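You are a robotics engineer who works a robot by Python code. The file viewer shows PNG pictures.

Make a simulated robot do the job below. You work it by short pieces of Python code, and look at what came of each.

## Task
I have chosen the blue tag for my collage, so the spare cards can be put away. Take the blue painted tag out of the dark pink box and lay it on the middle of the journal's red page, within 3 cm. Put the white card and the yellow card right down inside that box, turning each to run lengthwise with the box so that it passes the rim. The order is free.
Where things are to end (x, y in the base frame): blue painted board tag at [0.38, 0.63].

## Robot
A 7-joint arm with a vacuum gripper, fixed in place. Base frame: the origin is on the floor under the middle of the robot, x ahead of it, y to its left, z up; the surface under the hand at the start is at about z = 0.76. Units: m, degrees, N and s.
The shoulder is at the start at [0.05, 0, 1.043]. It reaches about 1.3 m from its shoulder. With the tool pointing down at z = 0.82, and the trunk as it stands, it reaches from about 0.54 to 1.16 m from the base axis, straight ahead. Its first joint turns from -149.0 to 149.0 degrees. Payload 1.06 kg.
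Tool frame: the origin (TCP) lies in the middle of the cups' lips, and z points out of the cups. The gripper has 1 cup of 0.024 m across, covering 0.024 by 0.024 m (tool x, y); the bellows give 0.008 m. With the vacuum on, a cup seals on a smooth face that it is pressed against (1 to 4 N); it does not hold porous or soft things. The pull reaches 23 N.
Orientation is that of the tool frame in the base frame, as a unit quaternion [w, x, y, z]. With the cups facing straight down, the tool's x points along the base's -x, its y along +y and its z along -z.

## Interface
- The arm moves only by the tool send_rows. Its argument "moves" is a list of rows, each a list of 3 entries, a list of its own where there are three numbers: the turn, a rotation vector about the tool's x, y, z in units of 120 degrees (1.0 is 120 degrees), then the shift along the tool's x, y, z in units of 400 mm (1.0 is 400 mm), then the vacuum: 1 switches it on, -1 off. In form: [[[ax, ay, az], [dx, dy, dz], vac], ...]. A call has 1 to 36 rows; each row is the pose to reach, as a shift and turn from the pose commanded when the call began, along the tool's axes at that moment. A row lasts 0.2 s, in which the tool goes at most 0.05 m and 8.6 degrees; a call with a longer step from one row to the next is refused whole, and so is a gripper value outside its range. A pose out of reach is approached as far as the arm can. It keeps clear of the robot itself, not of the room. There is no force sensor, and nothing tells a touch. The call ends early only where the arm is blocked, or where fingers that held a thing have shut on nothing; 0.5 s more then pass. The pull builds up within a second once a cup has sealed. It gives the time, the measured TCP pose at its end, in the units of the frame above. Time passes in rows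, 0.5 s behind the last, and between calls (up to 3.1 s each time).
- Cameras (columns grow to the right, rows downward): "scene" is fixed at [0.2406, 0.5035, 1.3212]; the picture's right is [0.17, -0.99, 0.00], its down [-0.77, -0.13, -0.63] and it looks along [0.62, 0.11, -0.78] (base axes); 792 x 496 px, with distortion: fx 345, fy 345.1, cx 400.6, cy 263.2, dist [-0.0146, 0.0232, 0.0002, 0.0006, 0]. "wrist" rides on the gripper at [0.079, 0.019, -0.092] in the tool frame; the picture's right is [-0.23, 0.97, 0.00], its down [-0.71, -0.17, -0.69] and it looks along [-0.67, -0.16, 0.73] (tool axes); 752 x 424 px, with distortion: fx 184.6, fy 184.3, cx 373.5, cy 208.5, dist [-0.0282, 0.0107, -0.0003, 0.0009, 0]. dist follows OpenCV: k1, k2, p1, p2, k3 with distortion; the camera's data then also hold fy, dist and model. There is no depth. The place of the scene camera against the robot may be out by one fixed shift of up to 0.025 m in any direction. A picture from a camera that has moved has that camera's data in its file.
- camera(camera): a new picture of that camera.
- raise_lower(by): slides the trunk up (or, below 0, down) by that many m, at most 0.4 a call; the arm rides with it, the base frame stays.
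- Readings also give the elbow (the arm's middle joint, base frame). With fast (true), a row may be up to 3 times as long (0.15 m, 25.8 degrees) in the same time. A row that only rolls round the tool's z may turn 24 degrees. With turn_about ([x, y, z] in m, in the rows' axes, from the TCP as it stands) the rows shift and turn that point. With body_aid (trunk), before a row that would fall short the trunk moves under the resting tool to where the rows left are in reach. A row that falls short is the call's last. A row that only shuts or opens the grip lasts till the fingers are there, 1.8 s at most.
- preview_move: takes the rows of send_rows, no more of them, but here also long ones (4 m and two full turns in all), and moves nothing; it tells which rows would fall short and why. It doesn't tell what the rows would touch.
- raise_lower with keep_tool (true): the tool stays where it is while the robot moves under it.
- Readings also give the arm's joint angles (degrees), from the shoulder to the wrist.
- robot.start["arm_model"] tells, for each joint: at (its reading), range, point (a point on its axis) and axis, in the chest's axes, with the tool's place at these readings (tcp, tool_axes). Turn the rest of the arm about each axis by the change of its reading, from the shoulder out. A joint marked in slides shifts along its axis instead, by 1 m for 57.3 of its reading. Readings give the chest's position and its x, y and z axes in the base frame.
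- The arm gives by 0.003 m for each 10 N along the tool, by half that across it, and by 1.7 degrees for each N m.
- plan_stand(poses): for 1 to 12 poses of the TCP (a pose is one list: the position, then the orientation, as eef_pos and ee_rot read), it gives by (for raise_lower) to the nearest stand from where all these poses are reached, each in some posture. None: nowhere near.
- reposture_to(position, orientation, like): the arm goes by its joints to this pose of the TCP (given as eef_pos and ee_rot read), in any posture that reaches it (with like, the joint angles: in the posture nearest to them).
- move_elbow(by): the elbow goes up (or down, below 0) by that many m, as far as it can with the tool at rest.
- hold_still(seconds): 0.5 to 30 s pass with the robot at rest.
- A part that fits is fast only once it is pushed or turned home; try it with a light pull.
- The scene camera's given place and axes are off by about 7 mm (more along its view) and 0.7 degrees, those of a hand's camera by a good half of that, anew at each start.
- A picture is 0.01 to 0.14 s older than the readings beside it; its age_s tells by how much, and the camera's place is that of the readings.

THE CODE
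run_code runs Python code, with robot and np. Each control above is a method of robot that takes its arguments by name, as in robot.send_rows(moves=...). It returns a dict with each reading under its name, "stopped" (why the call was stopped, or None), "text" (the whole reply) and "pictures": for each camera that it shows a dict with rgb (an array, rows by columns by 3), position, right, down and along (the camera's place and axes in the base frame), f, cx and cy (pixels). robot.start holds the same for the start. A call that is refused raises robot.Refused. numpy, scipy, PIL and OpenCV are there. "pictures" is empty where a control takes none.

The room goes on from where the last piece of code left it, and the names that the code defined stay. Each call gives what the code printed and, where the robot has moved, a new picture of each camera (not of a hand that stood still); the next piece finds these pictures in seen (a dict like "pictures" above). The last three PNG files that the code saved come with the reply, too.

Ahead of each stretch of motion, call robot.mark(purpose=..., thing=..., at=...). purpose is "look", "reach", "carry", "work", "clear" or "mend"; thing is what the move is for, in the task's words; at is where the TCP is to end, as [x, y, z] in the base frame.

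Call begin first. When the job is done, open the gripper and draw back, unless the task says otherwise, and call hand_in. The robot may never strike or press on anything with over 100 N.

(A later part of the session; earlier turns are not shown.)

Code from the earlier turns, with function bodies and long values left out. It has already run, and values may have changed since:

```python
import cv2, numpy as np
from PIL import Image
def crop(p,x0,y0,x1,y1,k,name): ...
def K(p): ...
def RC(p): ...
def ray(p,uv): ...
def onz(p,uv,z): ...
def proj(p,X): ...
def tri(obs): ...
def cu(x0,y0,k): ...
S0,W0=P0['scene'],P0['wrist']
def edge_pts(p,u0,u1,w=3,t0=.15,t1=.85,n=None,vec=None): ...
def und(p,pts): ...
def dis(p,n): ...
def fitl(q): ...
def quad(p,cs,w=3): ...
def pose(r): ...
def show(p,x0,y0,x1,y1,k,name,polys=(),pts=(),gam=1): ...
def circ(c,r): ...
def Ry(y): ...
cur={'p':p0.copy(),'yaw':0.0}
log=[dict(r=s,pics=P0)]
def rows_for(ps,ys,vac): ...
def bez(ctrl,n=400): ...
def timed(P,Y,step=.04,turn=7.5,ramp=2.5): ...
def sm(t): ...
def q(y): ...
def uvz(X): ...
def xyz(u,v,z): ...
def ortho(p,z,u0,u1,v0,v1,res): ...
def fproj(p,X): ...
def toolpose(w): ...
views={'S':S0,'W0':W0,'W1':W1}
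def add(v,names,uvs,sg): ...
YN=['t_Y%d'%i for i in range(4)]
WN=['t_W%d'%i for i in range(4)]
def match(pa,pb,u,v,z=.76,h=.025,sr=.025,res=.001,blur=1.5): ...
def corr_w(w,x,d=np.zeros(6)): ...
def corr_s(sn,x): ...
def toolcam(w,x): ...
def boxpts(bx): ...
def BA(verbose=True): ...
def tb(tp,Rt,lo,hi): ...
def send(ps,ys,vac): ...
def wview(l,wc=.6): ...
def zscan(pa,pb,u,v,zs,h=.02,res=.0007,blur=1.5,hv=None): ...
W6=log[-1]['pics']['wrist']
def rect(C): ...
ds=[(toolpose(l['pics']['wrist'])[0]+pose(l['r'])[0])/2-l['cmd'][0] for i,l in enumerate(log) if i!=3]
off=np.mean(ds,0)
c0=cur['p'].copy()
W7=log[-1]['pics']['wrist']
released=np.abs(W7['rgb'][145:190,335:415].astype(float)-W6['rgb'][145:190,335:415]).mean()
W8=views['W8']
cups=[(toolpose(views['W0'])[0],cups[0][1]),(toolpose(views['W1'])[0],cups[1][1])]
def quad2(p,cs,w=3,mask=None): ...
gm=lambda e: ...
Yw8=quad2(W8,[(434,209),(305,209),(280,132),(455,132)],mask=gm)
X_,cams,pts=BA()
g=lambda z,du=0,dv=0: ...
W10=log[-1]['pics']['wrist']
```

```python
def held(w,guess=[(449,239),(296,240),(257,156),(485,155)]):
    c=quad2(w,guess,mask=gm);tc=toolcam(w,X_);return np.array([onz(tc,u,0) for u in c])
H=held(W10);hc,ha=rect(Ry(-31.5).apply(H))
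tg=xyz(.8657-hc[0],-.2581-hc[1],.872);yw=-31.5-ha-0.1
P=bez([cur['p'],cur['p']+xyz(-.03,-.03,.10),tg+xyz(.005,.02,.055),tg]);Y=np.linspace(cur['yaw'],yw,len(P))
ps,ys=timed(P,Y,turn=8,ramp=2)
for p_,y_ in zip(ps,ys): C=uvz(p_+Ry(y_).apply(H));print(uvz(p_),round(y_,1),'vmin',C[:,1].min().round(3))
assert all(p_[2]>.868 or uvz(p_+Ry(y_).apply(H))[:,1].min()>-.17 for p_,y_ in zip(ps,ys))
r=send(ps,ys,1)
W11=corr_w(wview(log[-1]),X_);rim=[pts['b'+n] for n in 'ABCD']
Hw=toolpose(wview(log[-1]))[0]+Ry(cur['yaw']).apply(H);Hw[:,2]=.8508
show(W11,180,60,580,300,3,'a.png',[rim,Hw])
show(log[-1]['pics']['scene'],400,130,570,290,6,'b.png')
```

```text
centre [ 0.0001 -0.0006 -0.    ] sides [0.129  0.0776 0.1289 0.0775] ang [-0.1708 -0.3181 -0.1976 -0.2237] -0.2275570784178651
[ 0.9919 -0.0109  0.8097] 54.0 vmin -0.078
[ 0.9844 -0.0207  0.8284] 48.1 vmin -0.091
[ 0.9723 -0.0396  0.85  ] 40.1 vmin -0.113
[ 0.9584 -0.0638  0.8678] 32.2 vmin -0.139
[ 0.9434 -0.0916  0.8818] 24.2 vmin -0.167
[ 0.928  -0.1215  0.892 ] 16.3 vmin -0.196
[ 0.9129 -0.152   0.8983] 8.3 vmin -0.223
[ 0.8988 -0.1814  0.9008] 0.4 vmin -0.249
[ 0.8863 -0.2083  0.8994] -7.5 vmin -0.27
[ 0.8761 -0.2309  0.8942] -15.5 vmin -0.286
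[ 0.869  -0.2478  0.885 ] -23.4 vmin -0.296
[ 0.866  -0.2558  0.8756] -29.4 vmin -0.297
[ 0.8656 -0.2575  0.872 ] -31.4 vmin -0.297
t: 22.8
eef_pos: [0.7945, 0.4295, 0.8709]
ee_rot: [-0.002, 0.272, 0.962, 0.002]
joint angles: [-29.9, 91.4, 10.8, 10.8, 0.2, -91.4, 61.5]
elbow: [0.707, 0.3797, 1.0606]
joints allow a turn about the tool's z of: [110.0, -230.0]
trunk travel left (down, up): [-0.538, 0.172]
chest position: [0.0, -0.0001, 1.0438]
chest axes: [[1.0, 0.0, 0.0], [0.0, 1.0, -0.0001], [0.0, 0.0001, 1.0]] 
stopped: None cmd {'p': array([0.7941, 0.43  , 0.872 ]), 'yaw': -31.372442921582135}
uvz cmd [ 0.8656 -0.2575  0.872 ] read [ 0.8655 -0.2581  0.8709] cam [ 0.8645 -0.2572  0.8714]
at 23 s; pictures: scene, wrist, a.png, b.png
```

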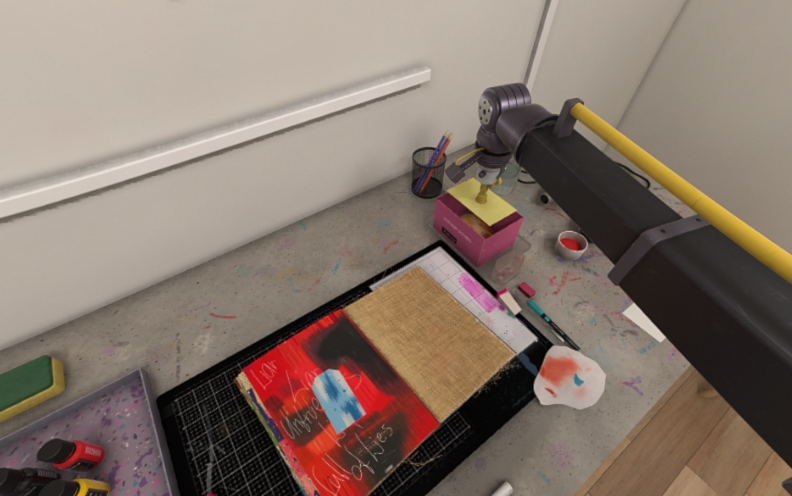

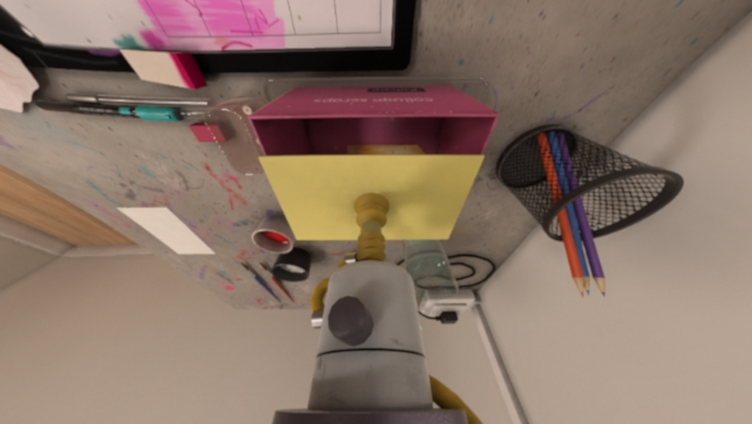

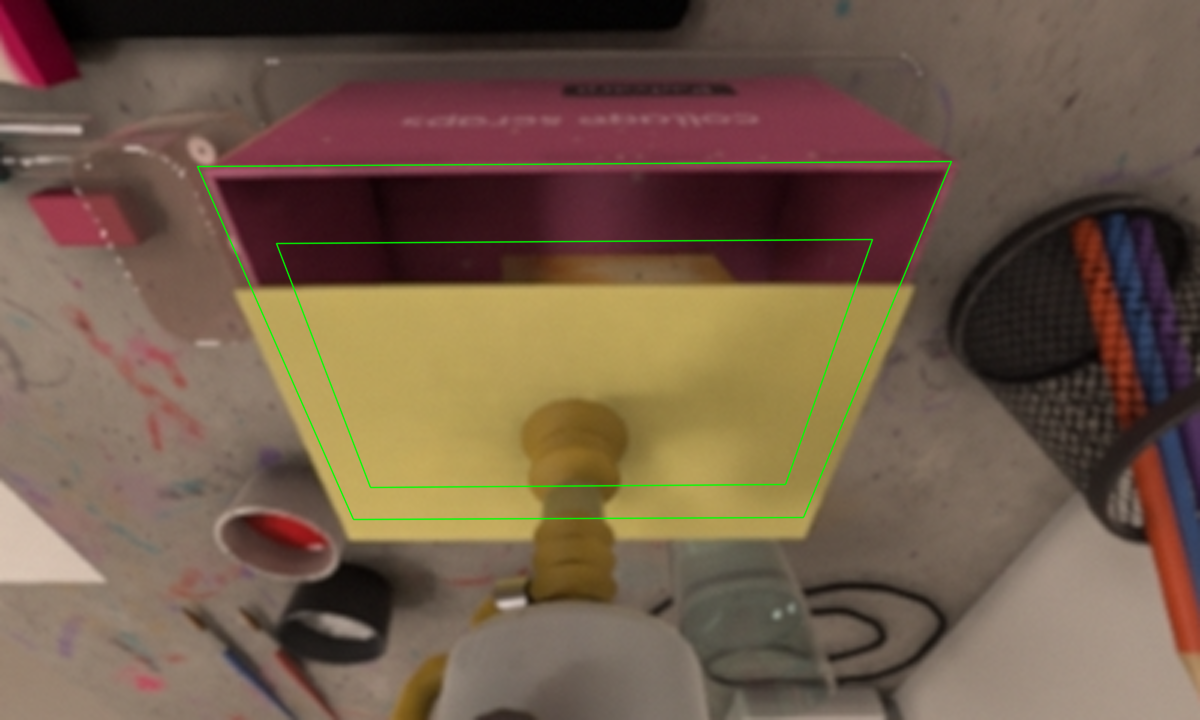

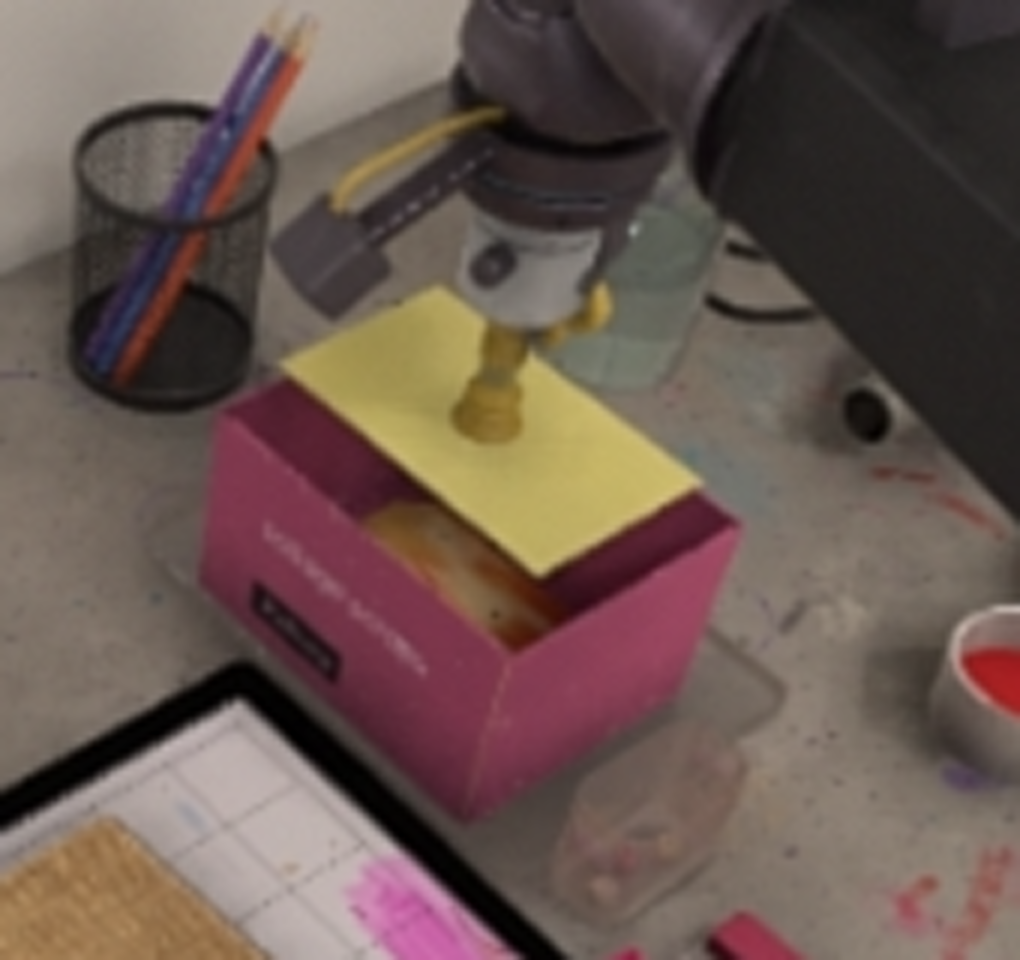

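```python
gb=lambda z,du=0,dv=0:xyz(.8667+du,-.2570+dv,z)
r=send([gb(z) for z in(.866,.852,.832,.810,.790,.776,.769,.7662)],[cur['yaw']]*8,1)
show(log[-1]['pics']['scene'],400,130,570,290,6,'b.png')
```

```text
t: 24.8
eef_pos: [0.7966, 0.4316, 0.7657]
ee_rot: [-0.002, 0.271, 0.963, 0.001]
joint angles: [-30.0, 84.4, 11.1, 11.1, 0.2, -84.3, 61.4]
elbow: [0.7118, 0.3814, 0.9668]
joints allow a turn about the tool's z of: [110.0, -230.0]
trunk travel left (down, up): [-0.538, 0.172]
chest position: [0.0001, -0.0001, 1.0438]
chest axes: [[1.0, 0.0, -0.0001], [0.0, 1.0, -0.0001], [0.0001, 0.0001, 1.0]] 
stopped: None cmd {'p': array([0.7946, 0.4311, 0.7662]), 'yaw': -31.372442921582135}
uvz cmd [ 0.8667 -0.257   0.7662] read [ 0.8685 -0.2581  0.7657] cam [ 0.8687 -0.2572  0.7661]
at 25 s; pictures: scene, wrist, b.png
```

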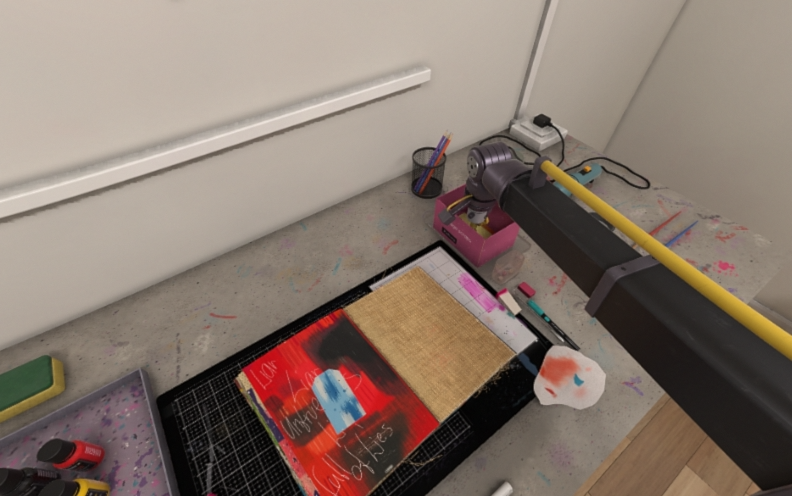

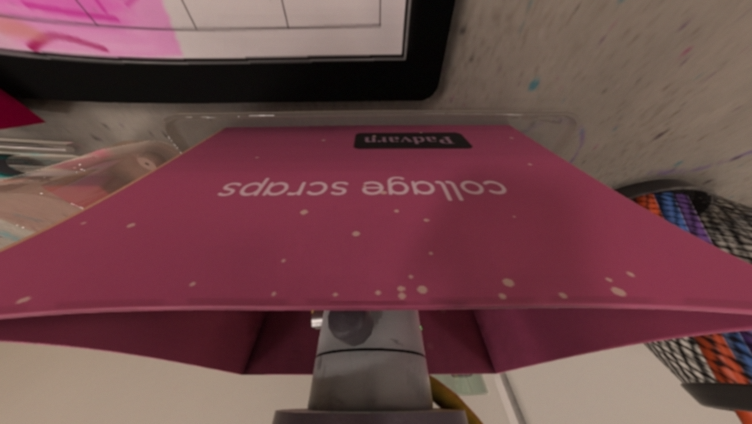

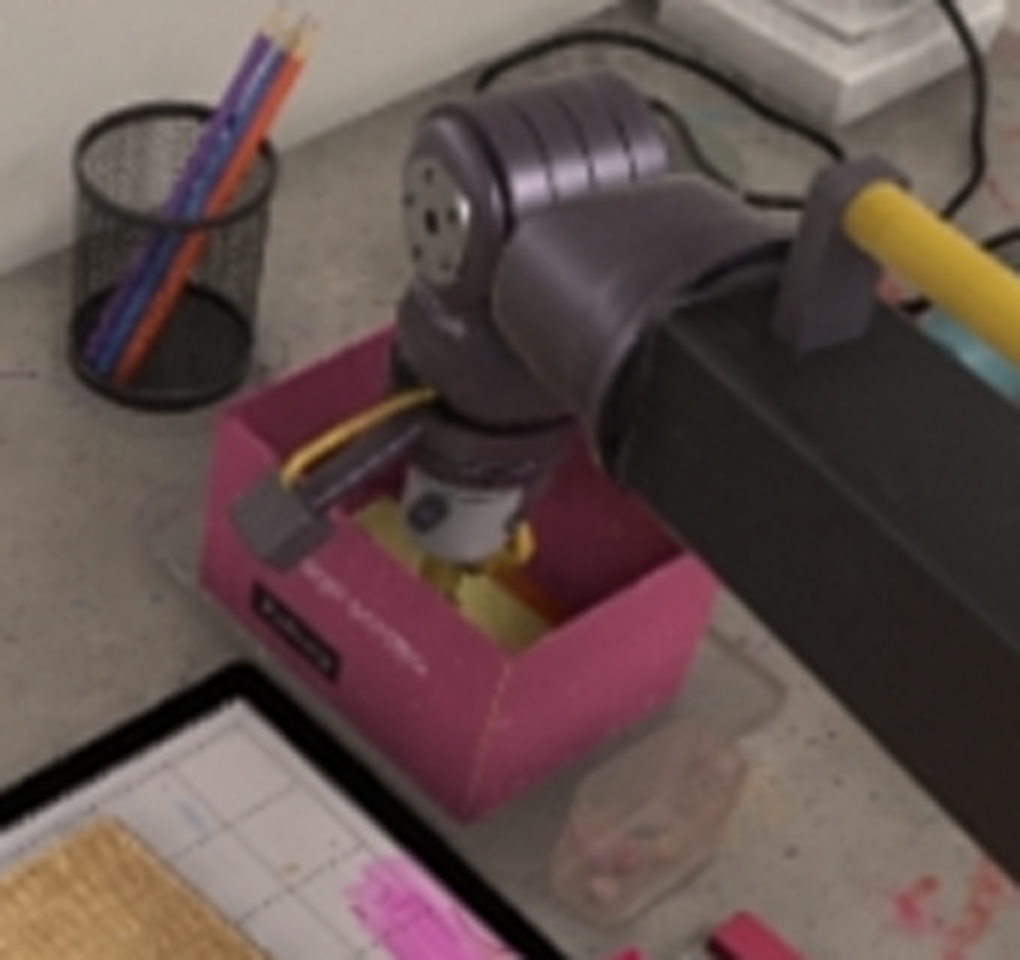

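```python
robot.mark(purpose='clear',thing='yellow card',at=gb(.86).tolist())
r=send([gb(z) for z in(.7662,.7662,.7662,.771,.784,.807,.833,.852,.86)],[cur['yaw']]*9,-1)
W13=log[-1]['pics']['wrist'];show(W13,180,60,580,300,3,'a.png');show(log[-1]['pics']['scene'],400,130,570,290,6,'b.png')
px=W13['rgb'][215:230,310:340].reshape(-1,3).mean(0);print(px)
assert px[1]<.7*px[0],'card still on the cup'
tg=xyz(.5101,-.4194,.80)
P=bez([cur['p'],cur['p']+xyz(-.03,-.012,.06),tg+xyz(.02,.01,.10),tg])
sl=np.r_[0,np.cumsum(np.linalg.norm(np.diff(P,axis=0),axis=1))];Y=cur['yaw']+(58.5-cur['yaw'])*sl/sl[-1]
ps,ys=timed(P,Y,step=.042,turn=8,ramp=2);print(uvz(ps))
print(robot.preview_move(moves=rows_for(ps,ys,-1))['text'])
robot.mark(purpose='reach',thing='white card',at=xyz(.5101,-.4194,.761).tolist())
r=send(ps,ys,-1)
```

```text
t: 27.2
eef_pos: [0.7953, 0.431, 0.8583]
ee_rot: [-0.002, 0.271, 0.963, 0.001]
joint angles: [-30.0, 90.6, 10.9, 10.9, 0.2, -90.6, 61.4]
elbow: [0.7069, 0.3795, 1.0525]
joints allow a turn about the tool's z of: [110.0, -230.0]
trunk travel left (down, up): [-0.538, 0.172]
chest position: [0.0, -0.0001, 1.0438]
chest axes: [[1.0, 0.0, 0.0], [0.0, 1.0, -0.0001], [0.0, 0.0001, 1.0]] 
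stopped: None cmd {'p': array([0.7946, 0.4311, 0.86  ]), 'yaw': -31.372442921582135}
uvz cmd [ 0.8667 -0.257   0.86  ] read [ 0.8671 -0.2576  0.8583] cam [ 0.8666 -0.2566  0.8614]
[81.26   29.5711 41.2956]
[[ 0.8616 -0.2591  0.867 ]
 [ 0.8403 -0.2685  0.8801]
 [ 0.8085 -0.2827  0.8888]
 [ 0.776  -0.2974  0.8927]
 [ 0.7433 -0.3122  0.8937]
 [ 0.7107 -0.3271  0.8925]
 [ 0.6782 -0.3419  0.8892]
 [ 0.6459 -0.3567  0.8838]
 [ 0.614  -0.3713  0.8761]
 [ 0.5828 -0.3856  0.8655]
 [ 0.5531 -0.3993  0.851 ]
 [ 0.5266 -0.4116  0.8303]
 [ 0.5126 -0.4182  0.8085]
 [ 0.5101 -0.4194  0.8   ]]
every row is in reach
t: 30.3
eef_pos: [0.6569, 0.0652, 0.7991]
ee_rot: [0.002, -0.491, 0.871, 0.002]
joint angles: [-6.0, 85.1, 3.8, 3.8, 0.3, -85.0, -52.7]
elbow: [0.5597, 0.0507, 0.9995]
joints allow a turn about the tool's z of: [220.0, -120.0]
trunk travel left (down, up): [-0.538, 0.172]
chest position: [0.0001, -0.0002, 1.0438]
chest axes: [[1.0, 0.0, -0.0001], [0.0, 1.0, 0.0], [0.0001, 0.0, 1.0]] 
stopped: None cmd {'p': array([0.6573, 0.0641, 0.8   ]), 'yaw': 58.5}
uvz cmd [ 0.5101 -0.4194  0.8   ] read [ 0.5106 -0.4184  0.7991] cam [ 0.5105 -0.4193  0.7996]
at 30 s; pictures: scene, wrist, a.png, b.png
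```

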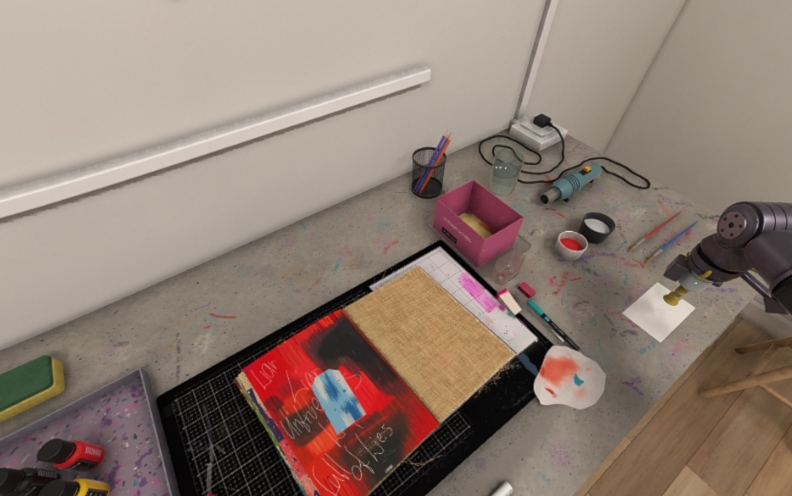

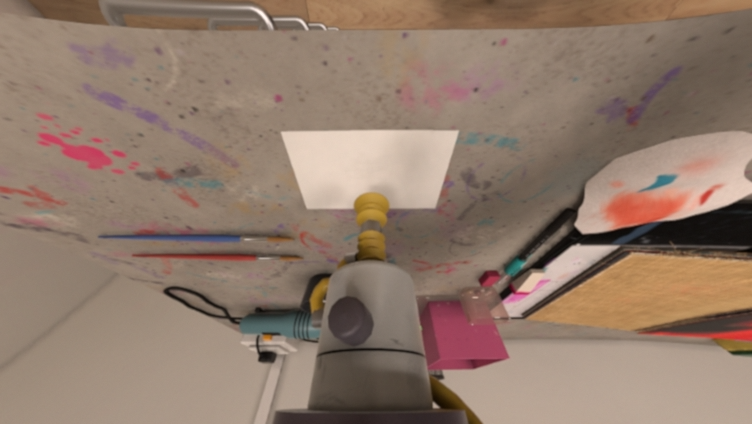

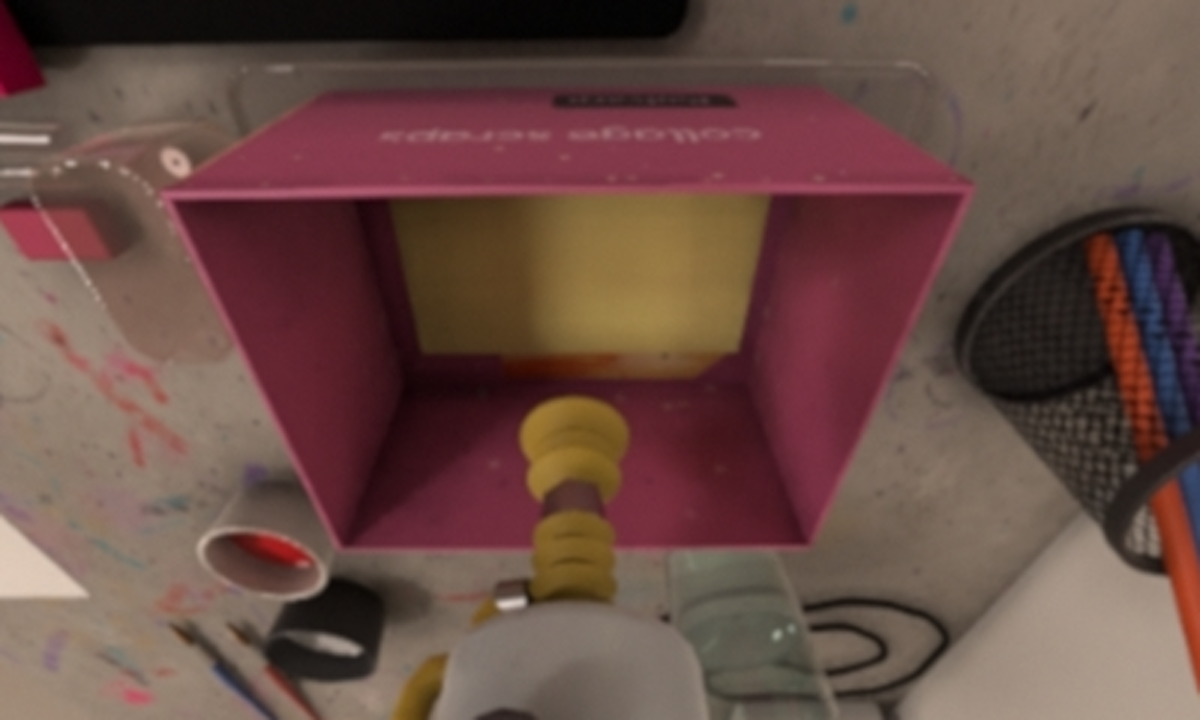

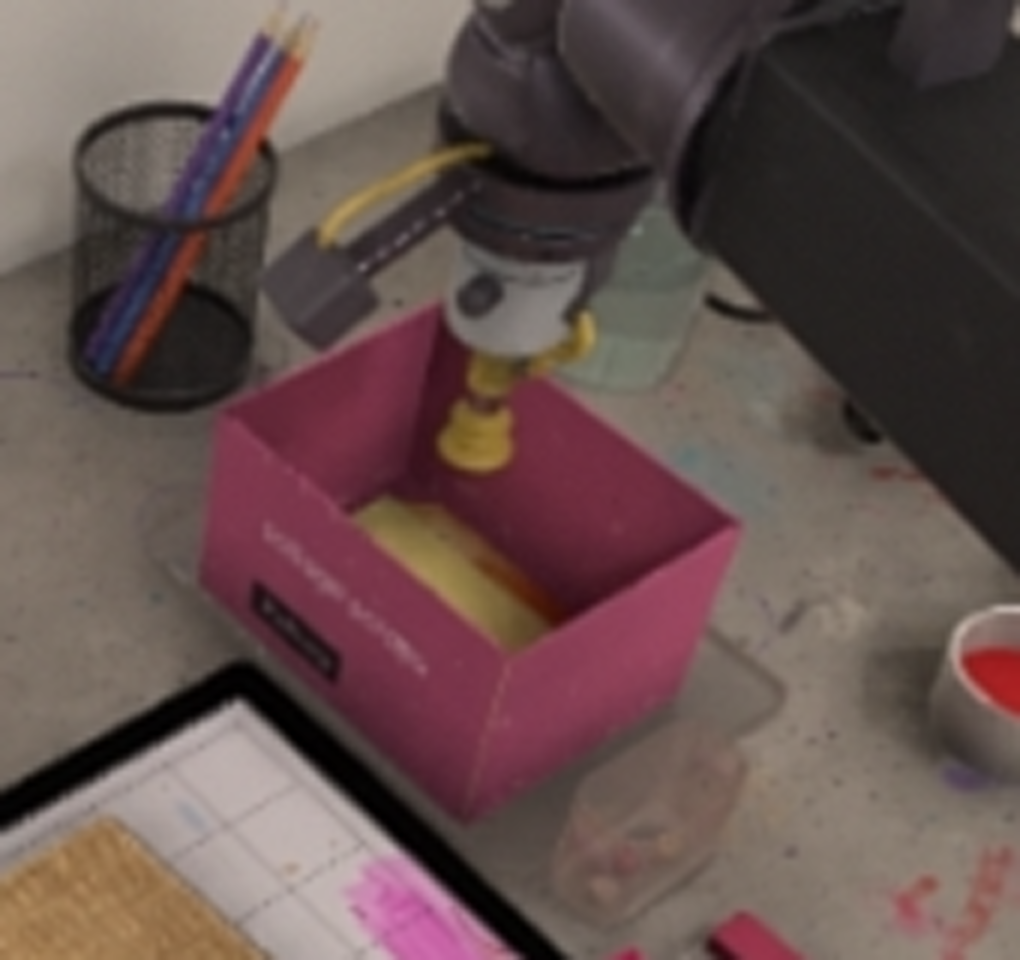

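```python
W14=corr_w(wview(log[-1]),X_)
Ww14=quad2(W14,[(436,208),(305,209),(280,131),(459,130)],mask=gm)
wc,wa=rect([onz(W14,u,.7612) for u in Ww14])
assert np.linalg.norm(wc[:2]-[.5101,-.4194])<.006
g=lambda z,du=0,dv=0:xyz(wc[0]+du,wc[1]+dv,z)
r=send([g(.792),g(.778),g(.767),g(.7615),g(.7588),g(.7588),g(.7588)],[58.5]*7,[-1,-1,-1,1,1,1,1])
robot.mark(purpose='carry',thing='white card',at=gb(.7668).tolist())
r=send([g(.764),g(.776,.001,.0005),g(.792,.005,.002),g(.803,.010,.004)],[58.5,58.5,57.5,56.0],1)
W16=log[-1]['pics']['wrist'];show(W16,200,100,540,300,3,'a.png')
```

```text
centre [ 0.5109 -0.4203  0.7612] sides [0.1287 0.0769 0.1287 0.0774] ang [-0.1223 -0.1021  0.1112 -0.081 ] -0.048545439301051374
t: 31.7
eef_pos: [0.6577, 0.0641, 0.7603]
ee_rot: [0.002, -0.49, 0.872, 0.001]
joint angles: [-5.9, 81.6, 4.0, 4.0, 0.2, -81.5, -52.6]
elbow: [0.5601, 0.0509, 0.9651]
joints allow a turn about the tool's z of: [220.0, -120.0]
trunk travel left (down, up): [-0.538, 0.172]
chest position: [-0.0003, -0.0001, 1.0439]
chest axes: [[1.0, 0.0002, 0.0003], [-0.0002, 1.0, -0.0001], [-0.0003, 0.0001, 1.0]] 
stopped: None cmd {'p': array([0.6585, 0.0641, 0.7588]), 'yaw': 58.5}
uvz cmd [ 0.5109 -0.4203  0.7588] read [ 0.5104 -0.4197  0.7603] cam [ 0.5108 -0.4205  0.7613]
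t: 33.2
eef_pos: [0.6624, 0.0738, 0.8018]
ee_rot: [0.001, -0.469, 0.883, 0.0]
joint angles: [-6.8, 85.5, 4.0, 4.0, 0.1, -85.4, -49.2]
elbow: [0.5647, 0.062, 1.0022]
joints allow a turn about the tool's z of: [220.0, -120.0]
trunk travel left (down, up): [-0.538, 0.172]
chest position: [0.0, -0.0001, 1.0438]
chest axes: [[1.0, 0.0, 0.0], [0.0, 1.0, 0.0], [0.0, 0.0, 1.0]] 
stopped: None cmd {'p': array([0.6627, 0.074 , 0.803 ]), 'yaw': 56.0}
uvz cmd [ 0.5209 -0.4163  0.803 ] read [ 0.5206 -0.4162  0.8018] cam [ 0.5207 -0.4167  0.8035]
at 33 s; pictures: scene, wrist, a.png
```

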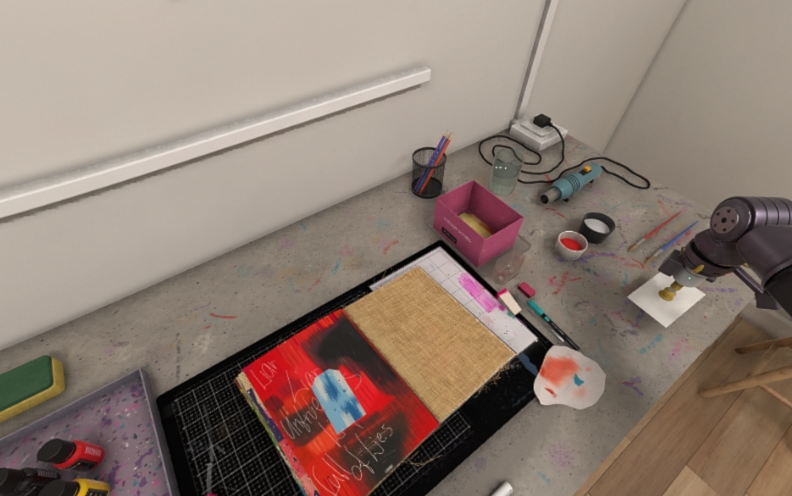

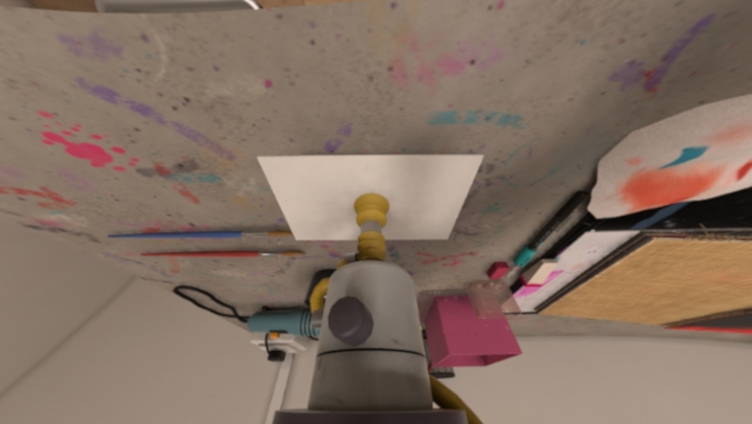

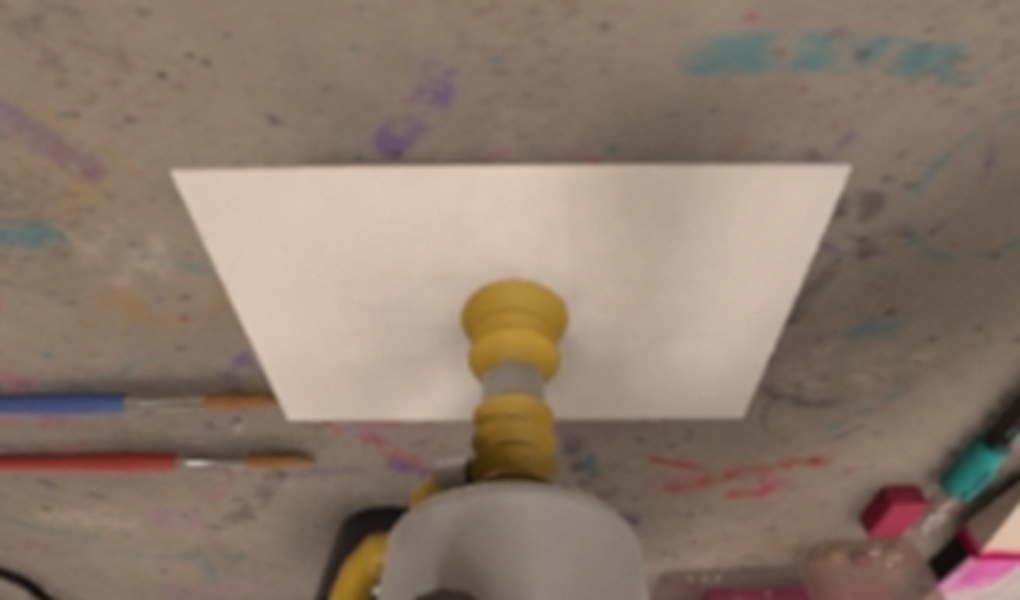

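```python
H=held(W16);hc,ha=rect(Ry(-31.5).apply(H))
tg=xyz(.8668-hc[0],-.2578-hc[1],.872);yw=-31.5-ha-0.1
P=bez([cur['p'],cur['p']+xyz(.045,.02,.09),tg+xyz(-.02,-.01,.05),tg])
sl=np.r_[0,np.cumsum(np.linalg.norm(np.diff(P,axis=0),axis=1))];Y=cur['yaw']+(yw-cur['yaw'])*sl/sl[-1]
ps,ys=timed(P,Y,turn=8,ramp=2)
for p_,y_ in zip(ps,ys): C=uvz(p_+Ry(y_).apply(H));print(uvz(p_),round(y_,1),'umax',C[:,0].max().round(3))
um=[uvz(p_+Ry(y_).apply(H))[:,0].max() for p_,y_ in zip(ps,ys)]
assert all((p_[2]>.868 or m<.76) and (p_[2]>.84 or m<.67) for p_,m in zip(ps,um))
r=send(ps,ys,1)
W17=corr_w(wview(log[-1]),X_)
Hw=toolpose(wview(log[-1]))[0]+Ry(cur['yaw']).apply(H);Hw[:,2]=.8508
show(W17,180,60,580,300,3,'a.png',[rim,Hw])
show(log[-1]['pics']['scene'],400,130,570,290,6,'b.png')
```

```text
centre [-0.0004 -0.0005 -0.    ] sides [0.1292 0.0776 0.1289 0.0776] ang [-0.0832 -0.25   -0.1151 -0.0781] -0.13158130751662078
[ 0.5256 -0.4142  0.8109] 54.0 umax 0.57
[ 0.5437 -0.406   0.8305] 48.0 umax 0.594
[ 0.5728 -0.3928  0.8498] 40.1 umax 0.63
[ 0.6043 -0.3785  0.8642] 32.1 umax 0.668
[ 0.6368 -0.3636  0.8752] 24.2 umax 0.705
[ 0.6699 -0.3484  0.8837] 16.2 umax 0.742
[ 0.7035 -0.3331  0.89  ] 8.3 umax 0.778
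[ 0.7373 -0.3175  0.8942] 0.3 umax 0.812
[ 0.7712 -0.3019  0.8962] -7.6 umax 0.846
[ 0.8052 -0.2862  0.8955] -15.6 umax 0.878
[ 0.8388 -0.2707  0.8902] -23.5 umax 0.908
[ 0.862  -0.2598  0.8792] -29.5 umax 0.927
[ 0.8672 -0.2573  0.872 ] -31.5 umax 0.931
t: 36.2
eef_pos: [0.7944, 0.4325, 0.8722]
ee_rot: [0.001, 0.273, 0.962, 0.0]
joint angles: [-30.1, 91.4, 10.9, 10.9, 0.0, -91.2, 61.9]
elbow: [0.709, 0.3804, 1.0595]
joints allow a turn about the tool's z of: [110.0, -230.0]
trunk travel left (down, up): [-0.538, 0.172]
chest position: [0.0, -0.0001, 1.0438]
chest axes: [[1.0, 0.0, 0.0], [0.0, 1.0, -0.0001], [0.0, 0.0001, 1.0]] 
stopped: None cmd {'p': array([0.7952, 0.4313, 0.872 ]), 'yaw': -31.468418692483368}
uvz cmd [ 0.8672 -0.2573  0.872 ] read [ 0.8675 -0.2559  0.8722] cam [ 0.8672 -0.2563  0.8718]
at 36 s; pictures: scene, wrist, a.png, b.png
```

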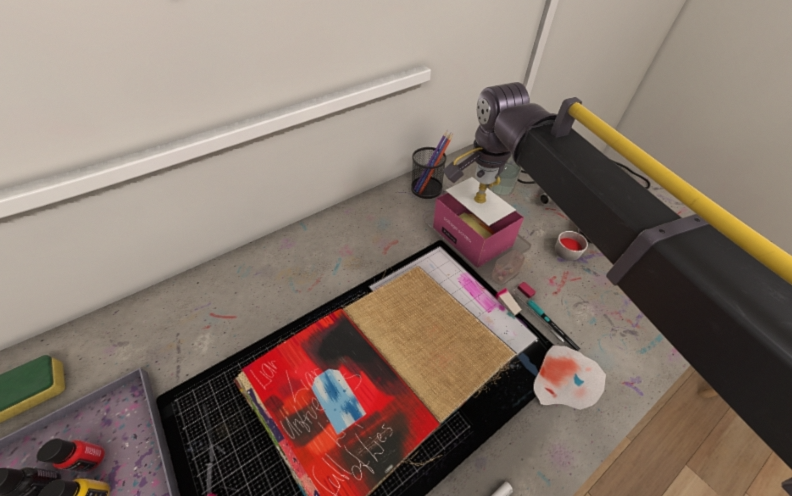

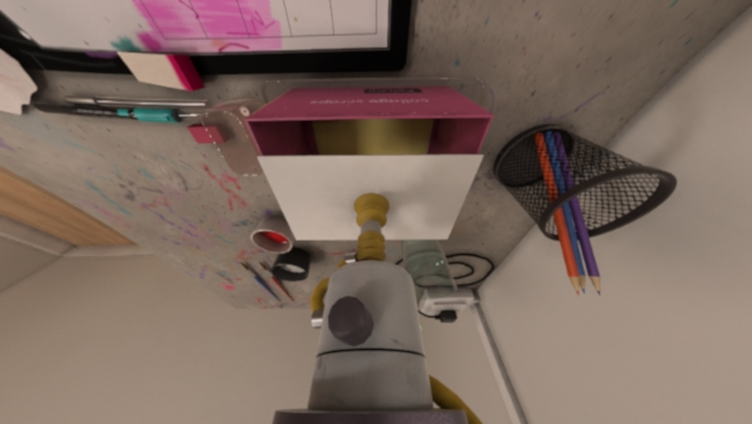

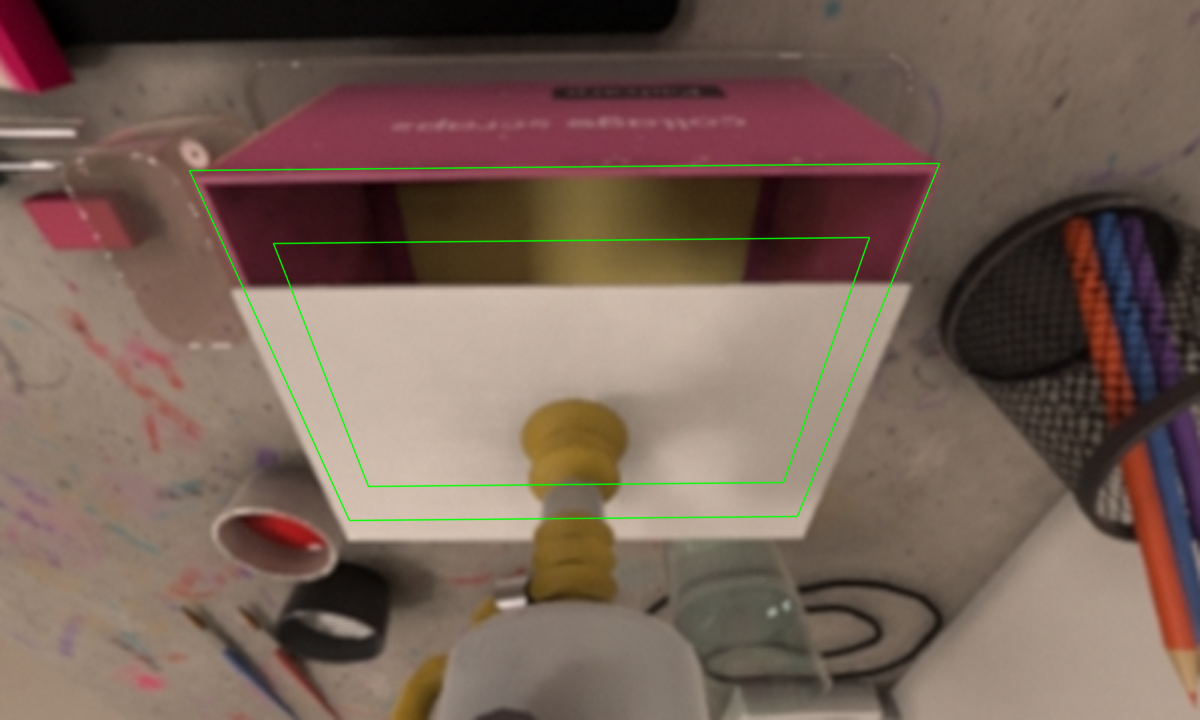

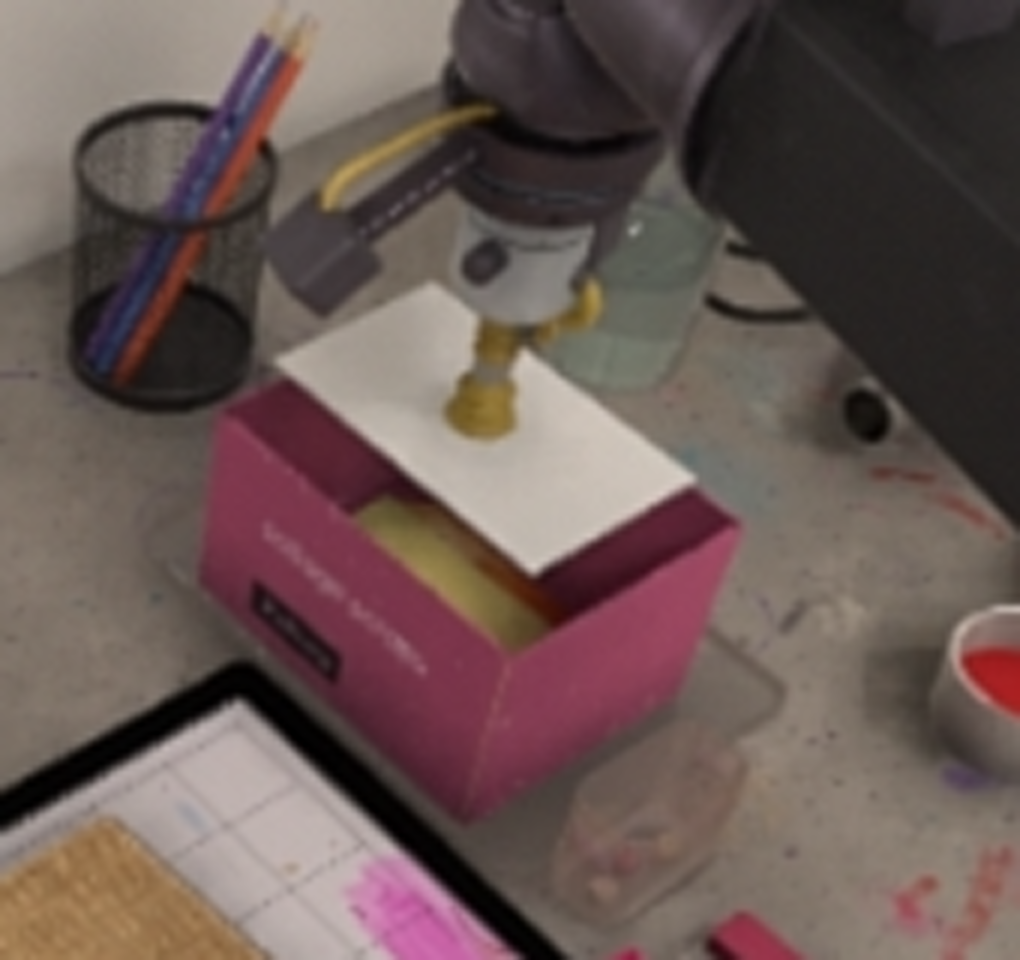

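```python
gb=lambda z,du=0,dv=0:xyz(.8665+du,-.2578+dv,z)
r=send([gb(z) for z in(.866,.852,.832,.810,.790,.776,.769,.7665)],[cur['yaw']]*8,1)
show(log[-1]['pics']['scene'],400,130,570,290,6,'c.png')
assert r['stopped'] is None and r['eef_pos'][2]<.771
end=gb(.97,-.02,.0)
robot.mark(purpose='clear',thing='white card',at=end.tolist())
P=bez([cur['p'],gb(.88),gb(.92),end]);ps,ys=timed(P,np.full(len(P),cur['yaw']),step=.035,ramp=3)
ps=[cur['p'].copy()]*3+list(ps)
r=send(ps,[cur['yaw']]*len(ps),-1)
SF,WF=log[-1]['pics']['scene'],log[-1]['pics']['wrist']
show(WF,270,10,480,170,6,'a.png',gam=.8)
d=np.abs(cv2.GaussianBlur(SF['rgb'].astype(float),(0,0),1)-cv2.GaussianBlur(S0['rgb'].astype(float),(0,0),1))
Image.fromarray(np.vstack([SF['rgb'],np.clip(d*4,0,255).astype(np.uint8)])).save('b.png')
SFc=corr_s(SF,X_);im,XX=ortho(SFc,.806,.64,.79,.11,.24,.0005)
m=cv2.morphologyEx((im[...,2]>100).astype(np.uint8),cv2.MORPH_OPEN,np.ones((11,11)))>0
print('tag centre',XX[m].mean(0),'area cm2',m.sum()*.0025)
```

```text
t: 38.2
eef_pos: [0.7956, 0.4309, 0.7659]
ee_rot: [0.001, 0.273, 0.962, 0.0]
joint angles: [-30.0, 84.4, 11.0, 11.0, -0.1, -84.2, 61.7]
elbow: [0.7098, 0.3799, 0.9673]
joints allow a turn about the tool's z of: [110.0, -230.0]
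trunk travel left (down, up): [-0.538, 0.172]
chest position: [0.0, -0.0001, 1.0438]
chest axes: [[1.0, 0.0, 0.0], [0.0, 1.0, -0.0001], [0.0, 0.0001, 1.0]] 
stopped: None cmd {'p': array([0.795 , 0.4304, 0.7665]), 'yaw': -31.468418692483368}
uvz cmd [ 0.8665 -0.2578  0.7665] read [ 0.8673 -0.2579  0.7659] cam [ 0.8666 -0.2565  0.7663]
t: 41.5
eef_pos: [0.7817, 0.4186, 0.9693]
ee_rot: [0.001, 0.273, 0.962, 0.0]
joint angles: [-29.7, 98.0, 10.6, 10.6, -0.1, -97.8, 61.4]
elbow: [0.6955, 0.3721, 1.1501]
joints allow a turn about the tool's z of: [110.0, -230.0]
trunk travel left (down, up): [-0.538, 0.172]
chest position: [0.0001, -0.0, 1.0438]
chest axes: [[1.0, 0.0, -0.0001], [0.0, 1.0, -0.0002], [0.0001, 0.0002, 1.0]] 
stopped: None cmd {'p': array([0.7809, 0.4163, 0.97  ]), 'yaw': -31.468418692483368}
uvz cmd [ 0.8465 -0.2578  0.97  ] read [ 0.8487 -0.2568  0.9693] cam [ 0.8486 -0.2562  0.9693]
tag centre [0.382 0.627 0.806] area cm2 43.905
at 42 s; pictures: scene, wrist, c.png, a.png, b.png
```

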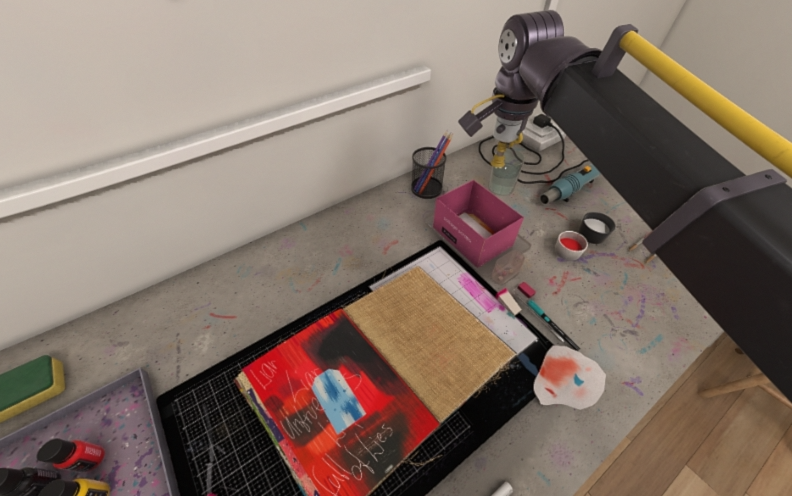

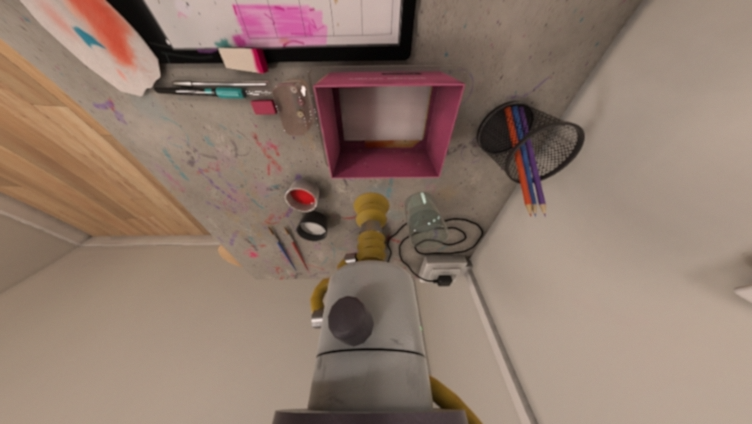

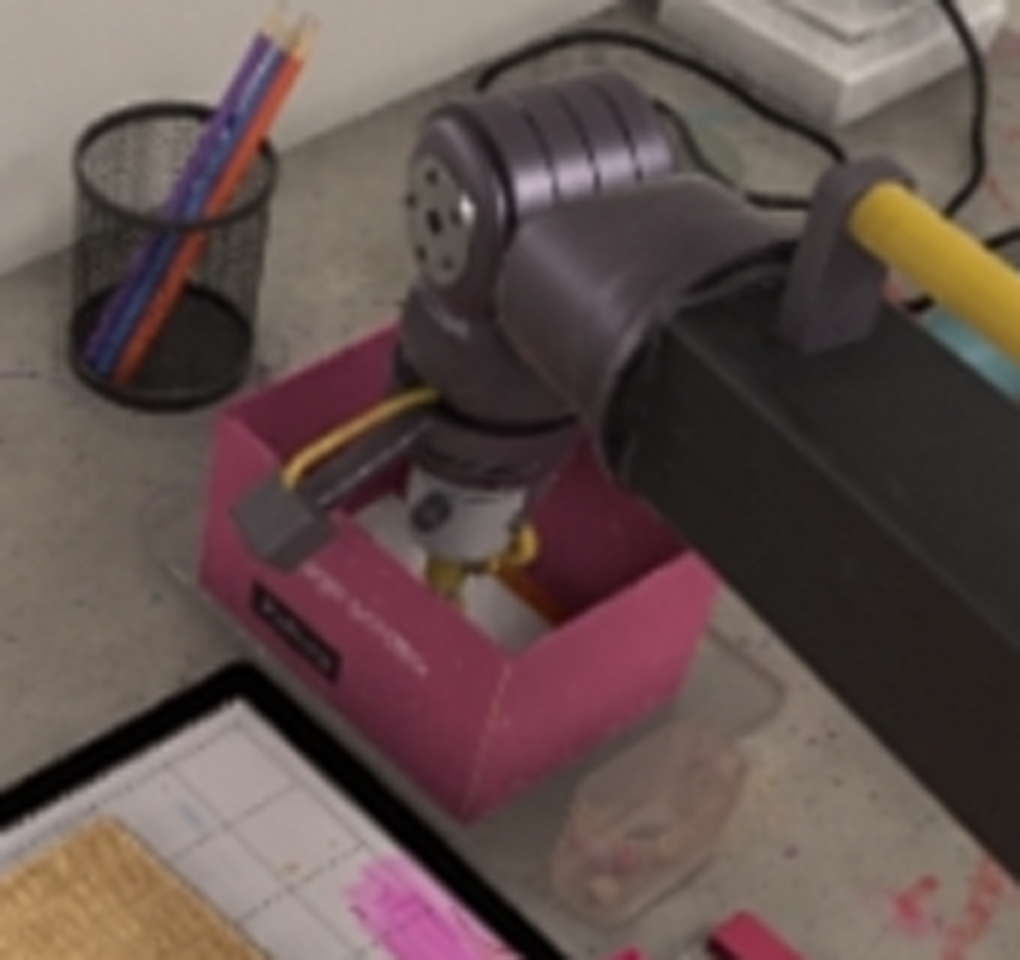

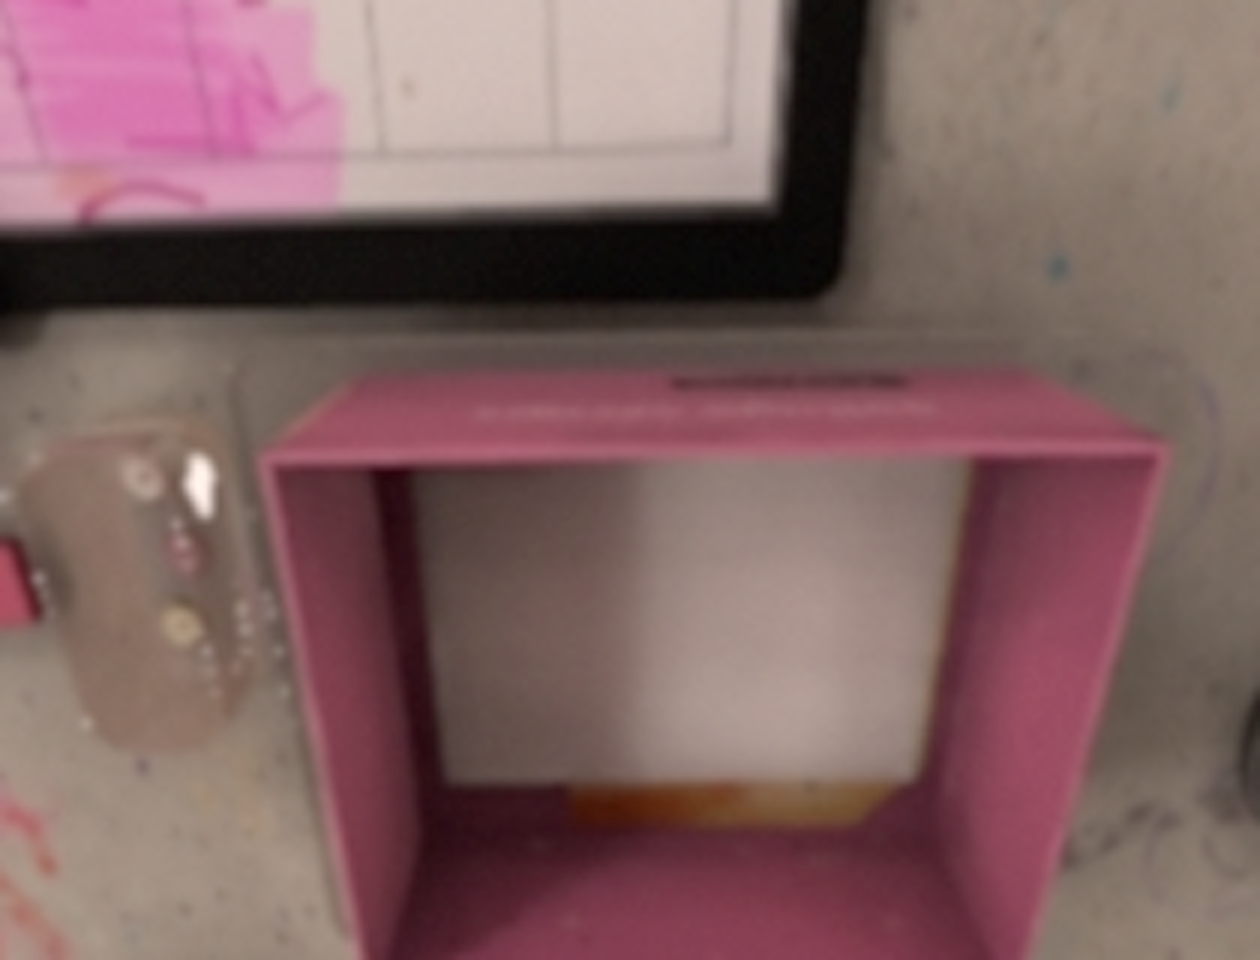

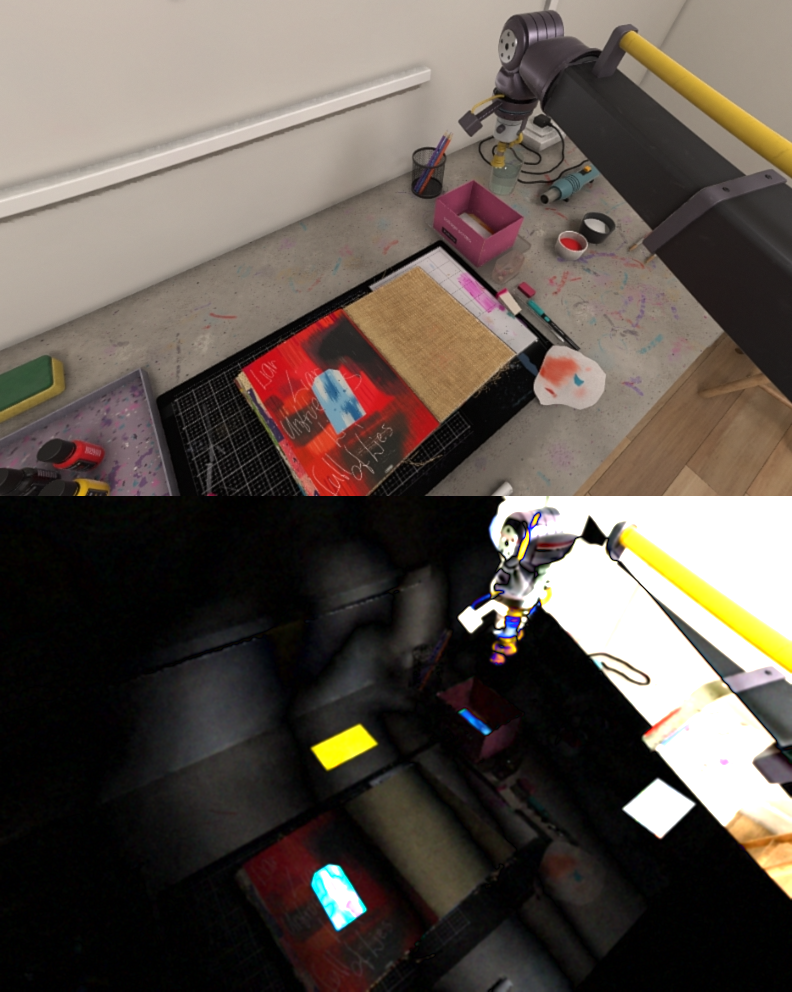

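Request:
hand_in()

```text
Handed in.
```

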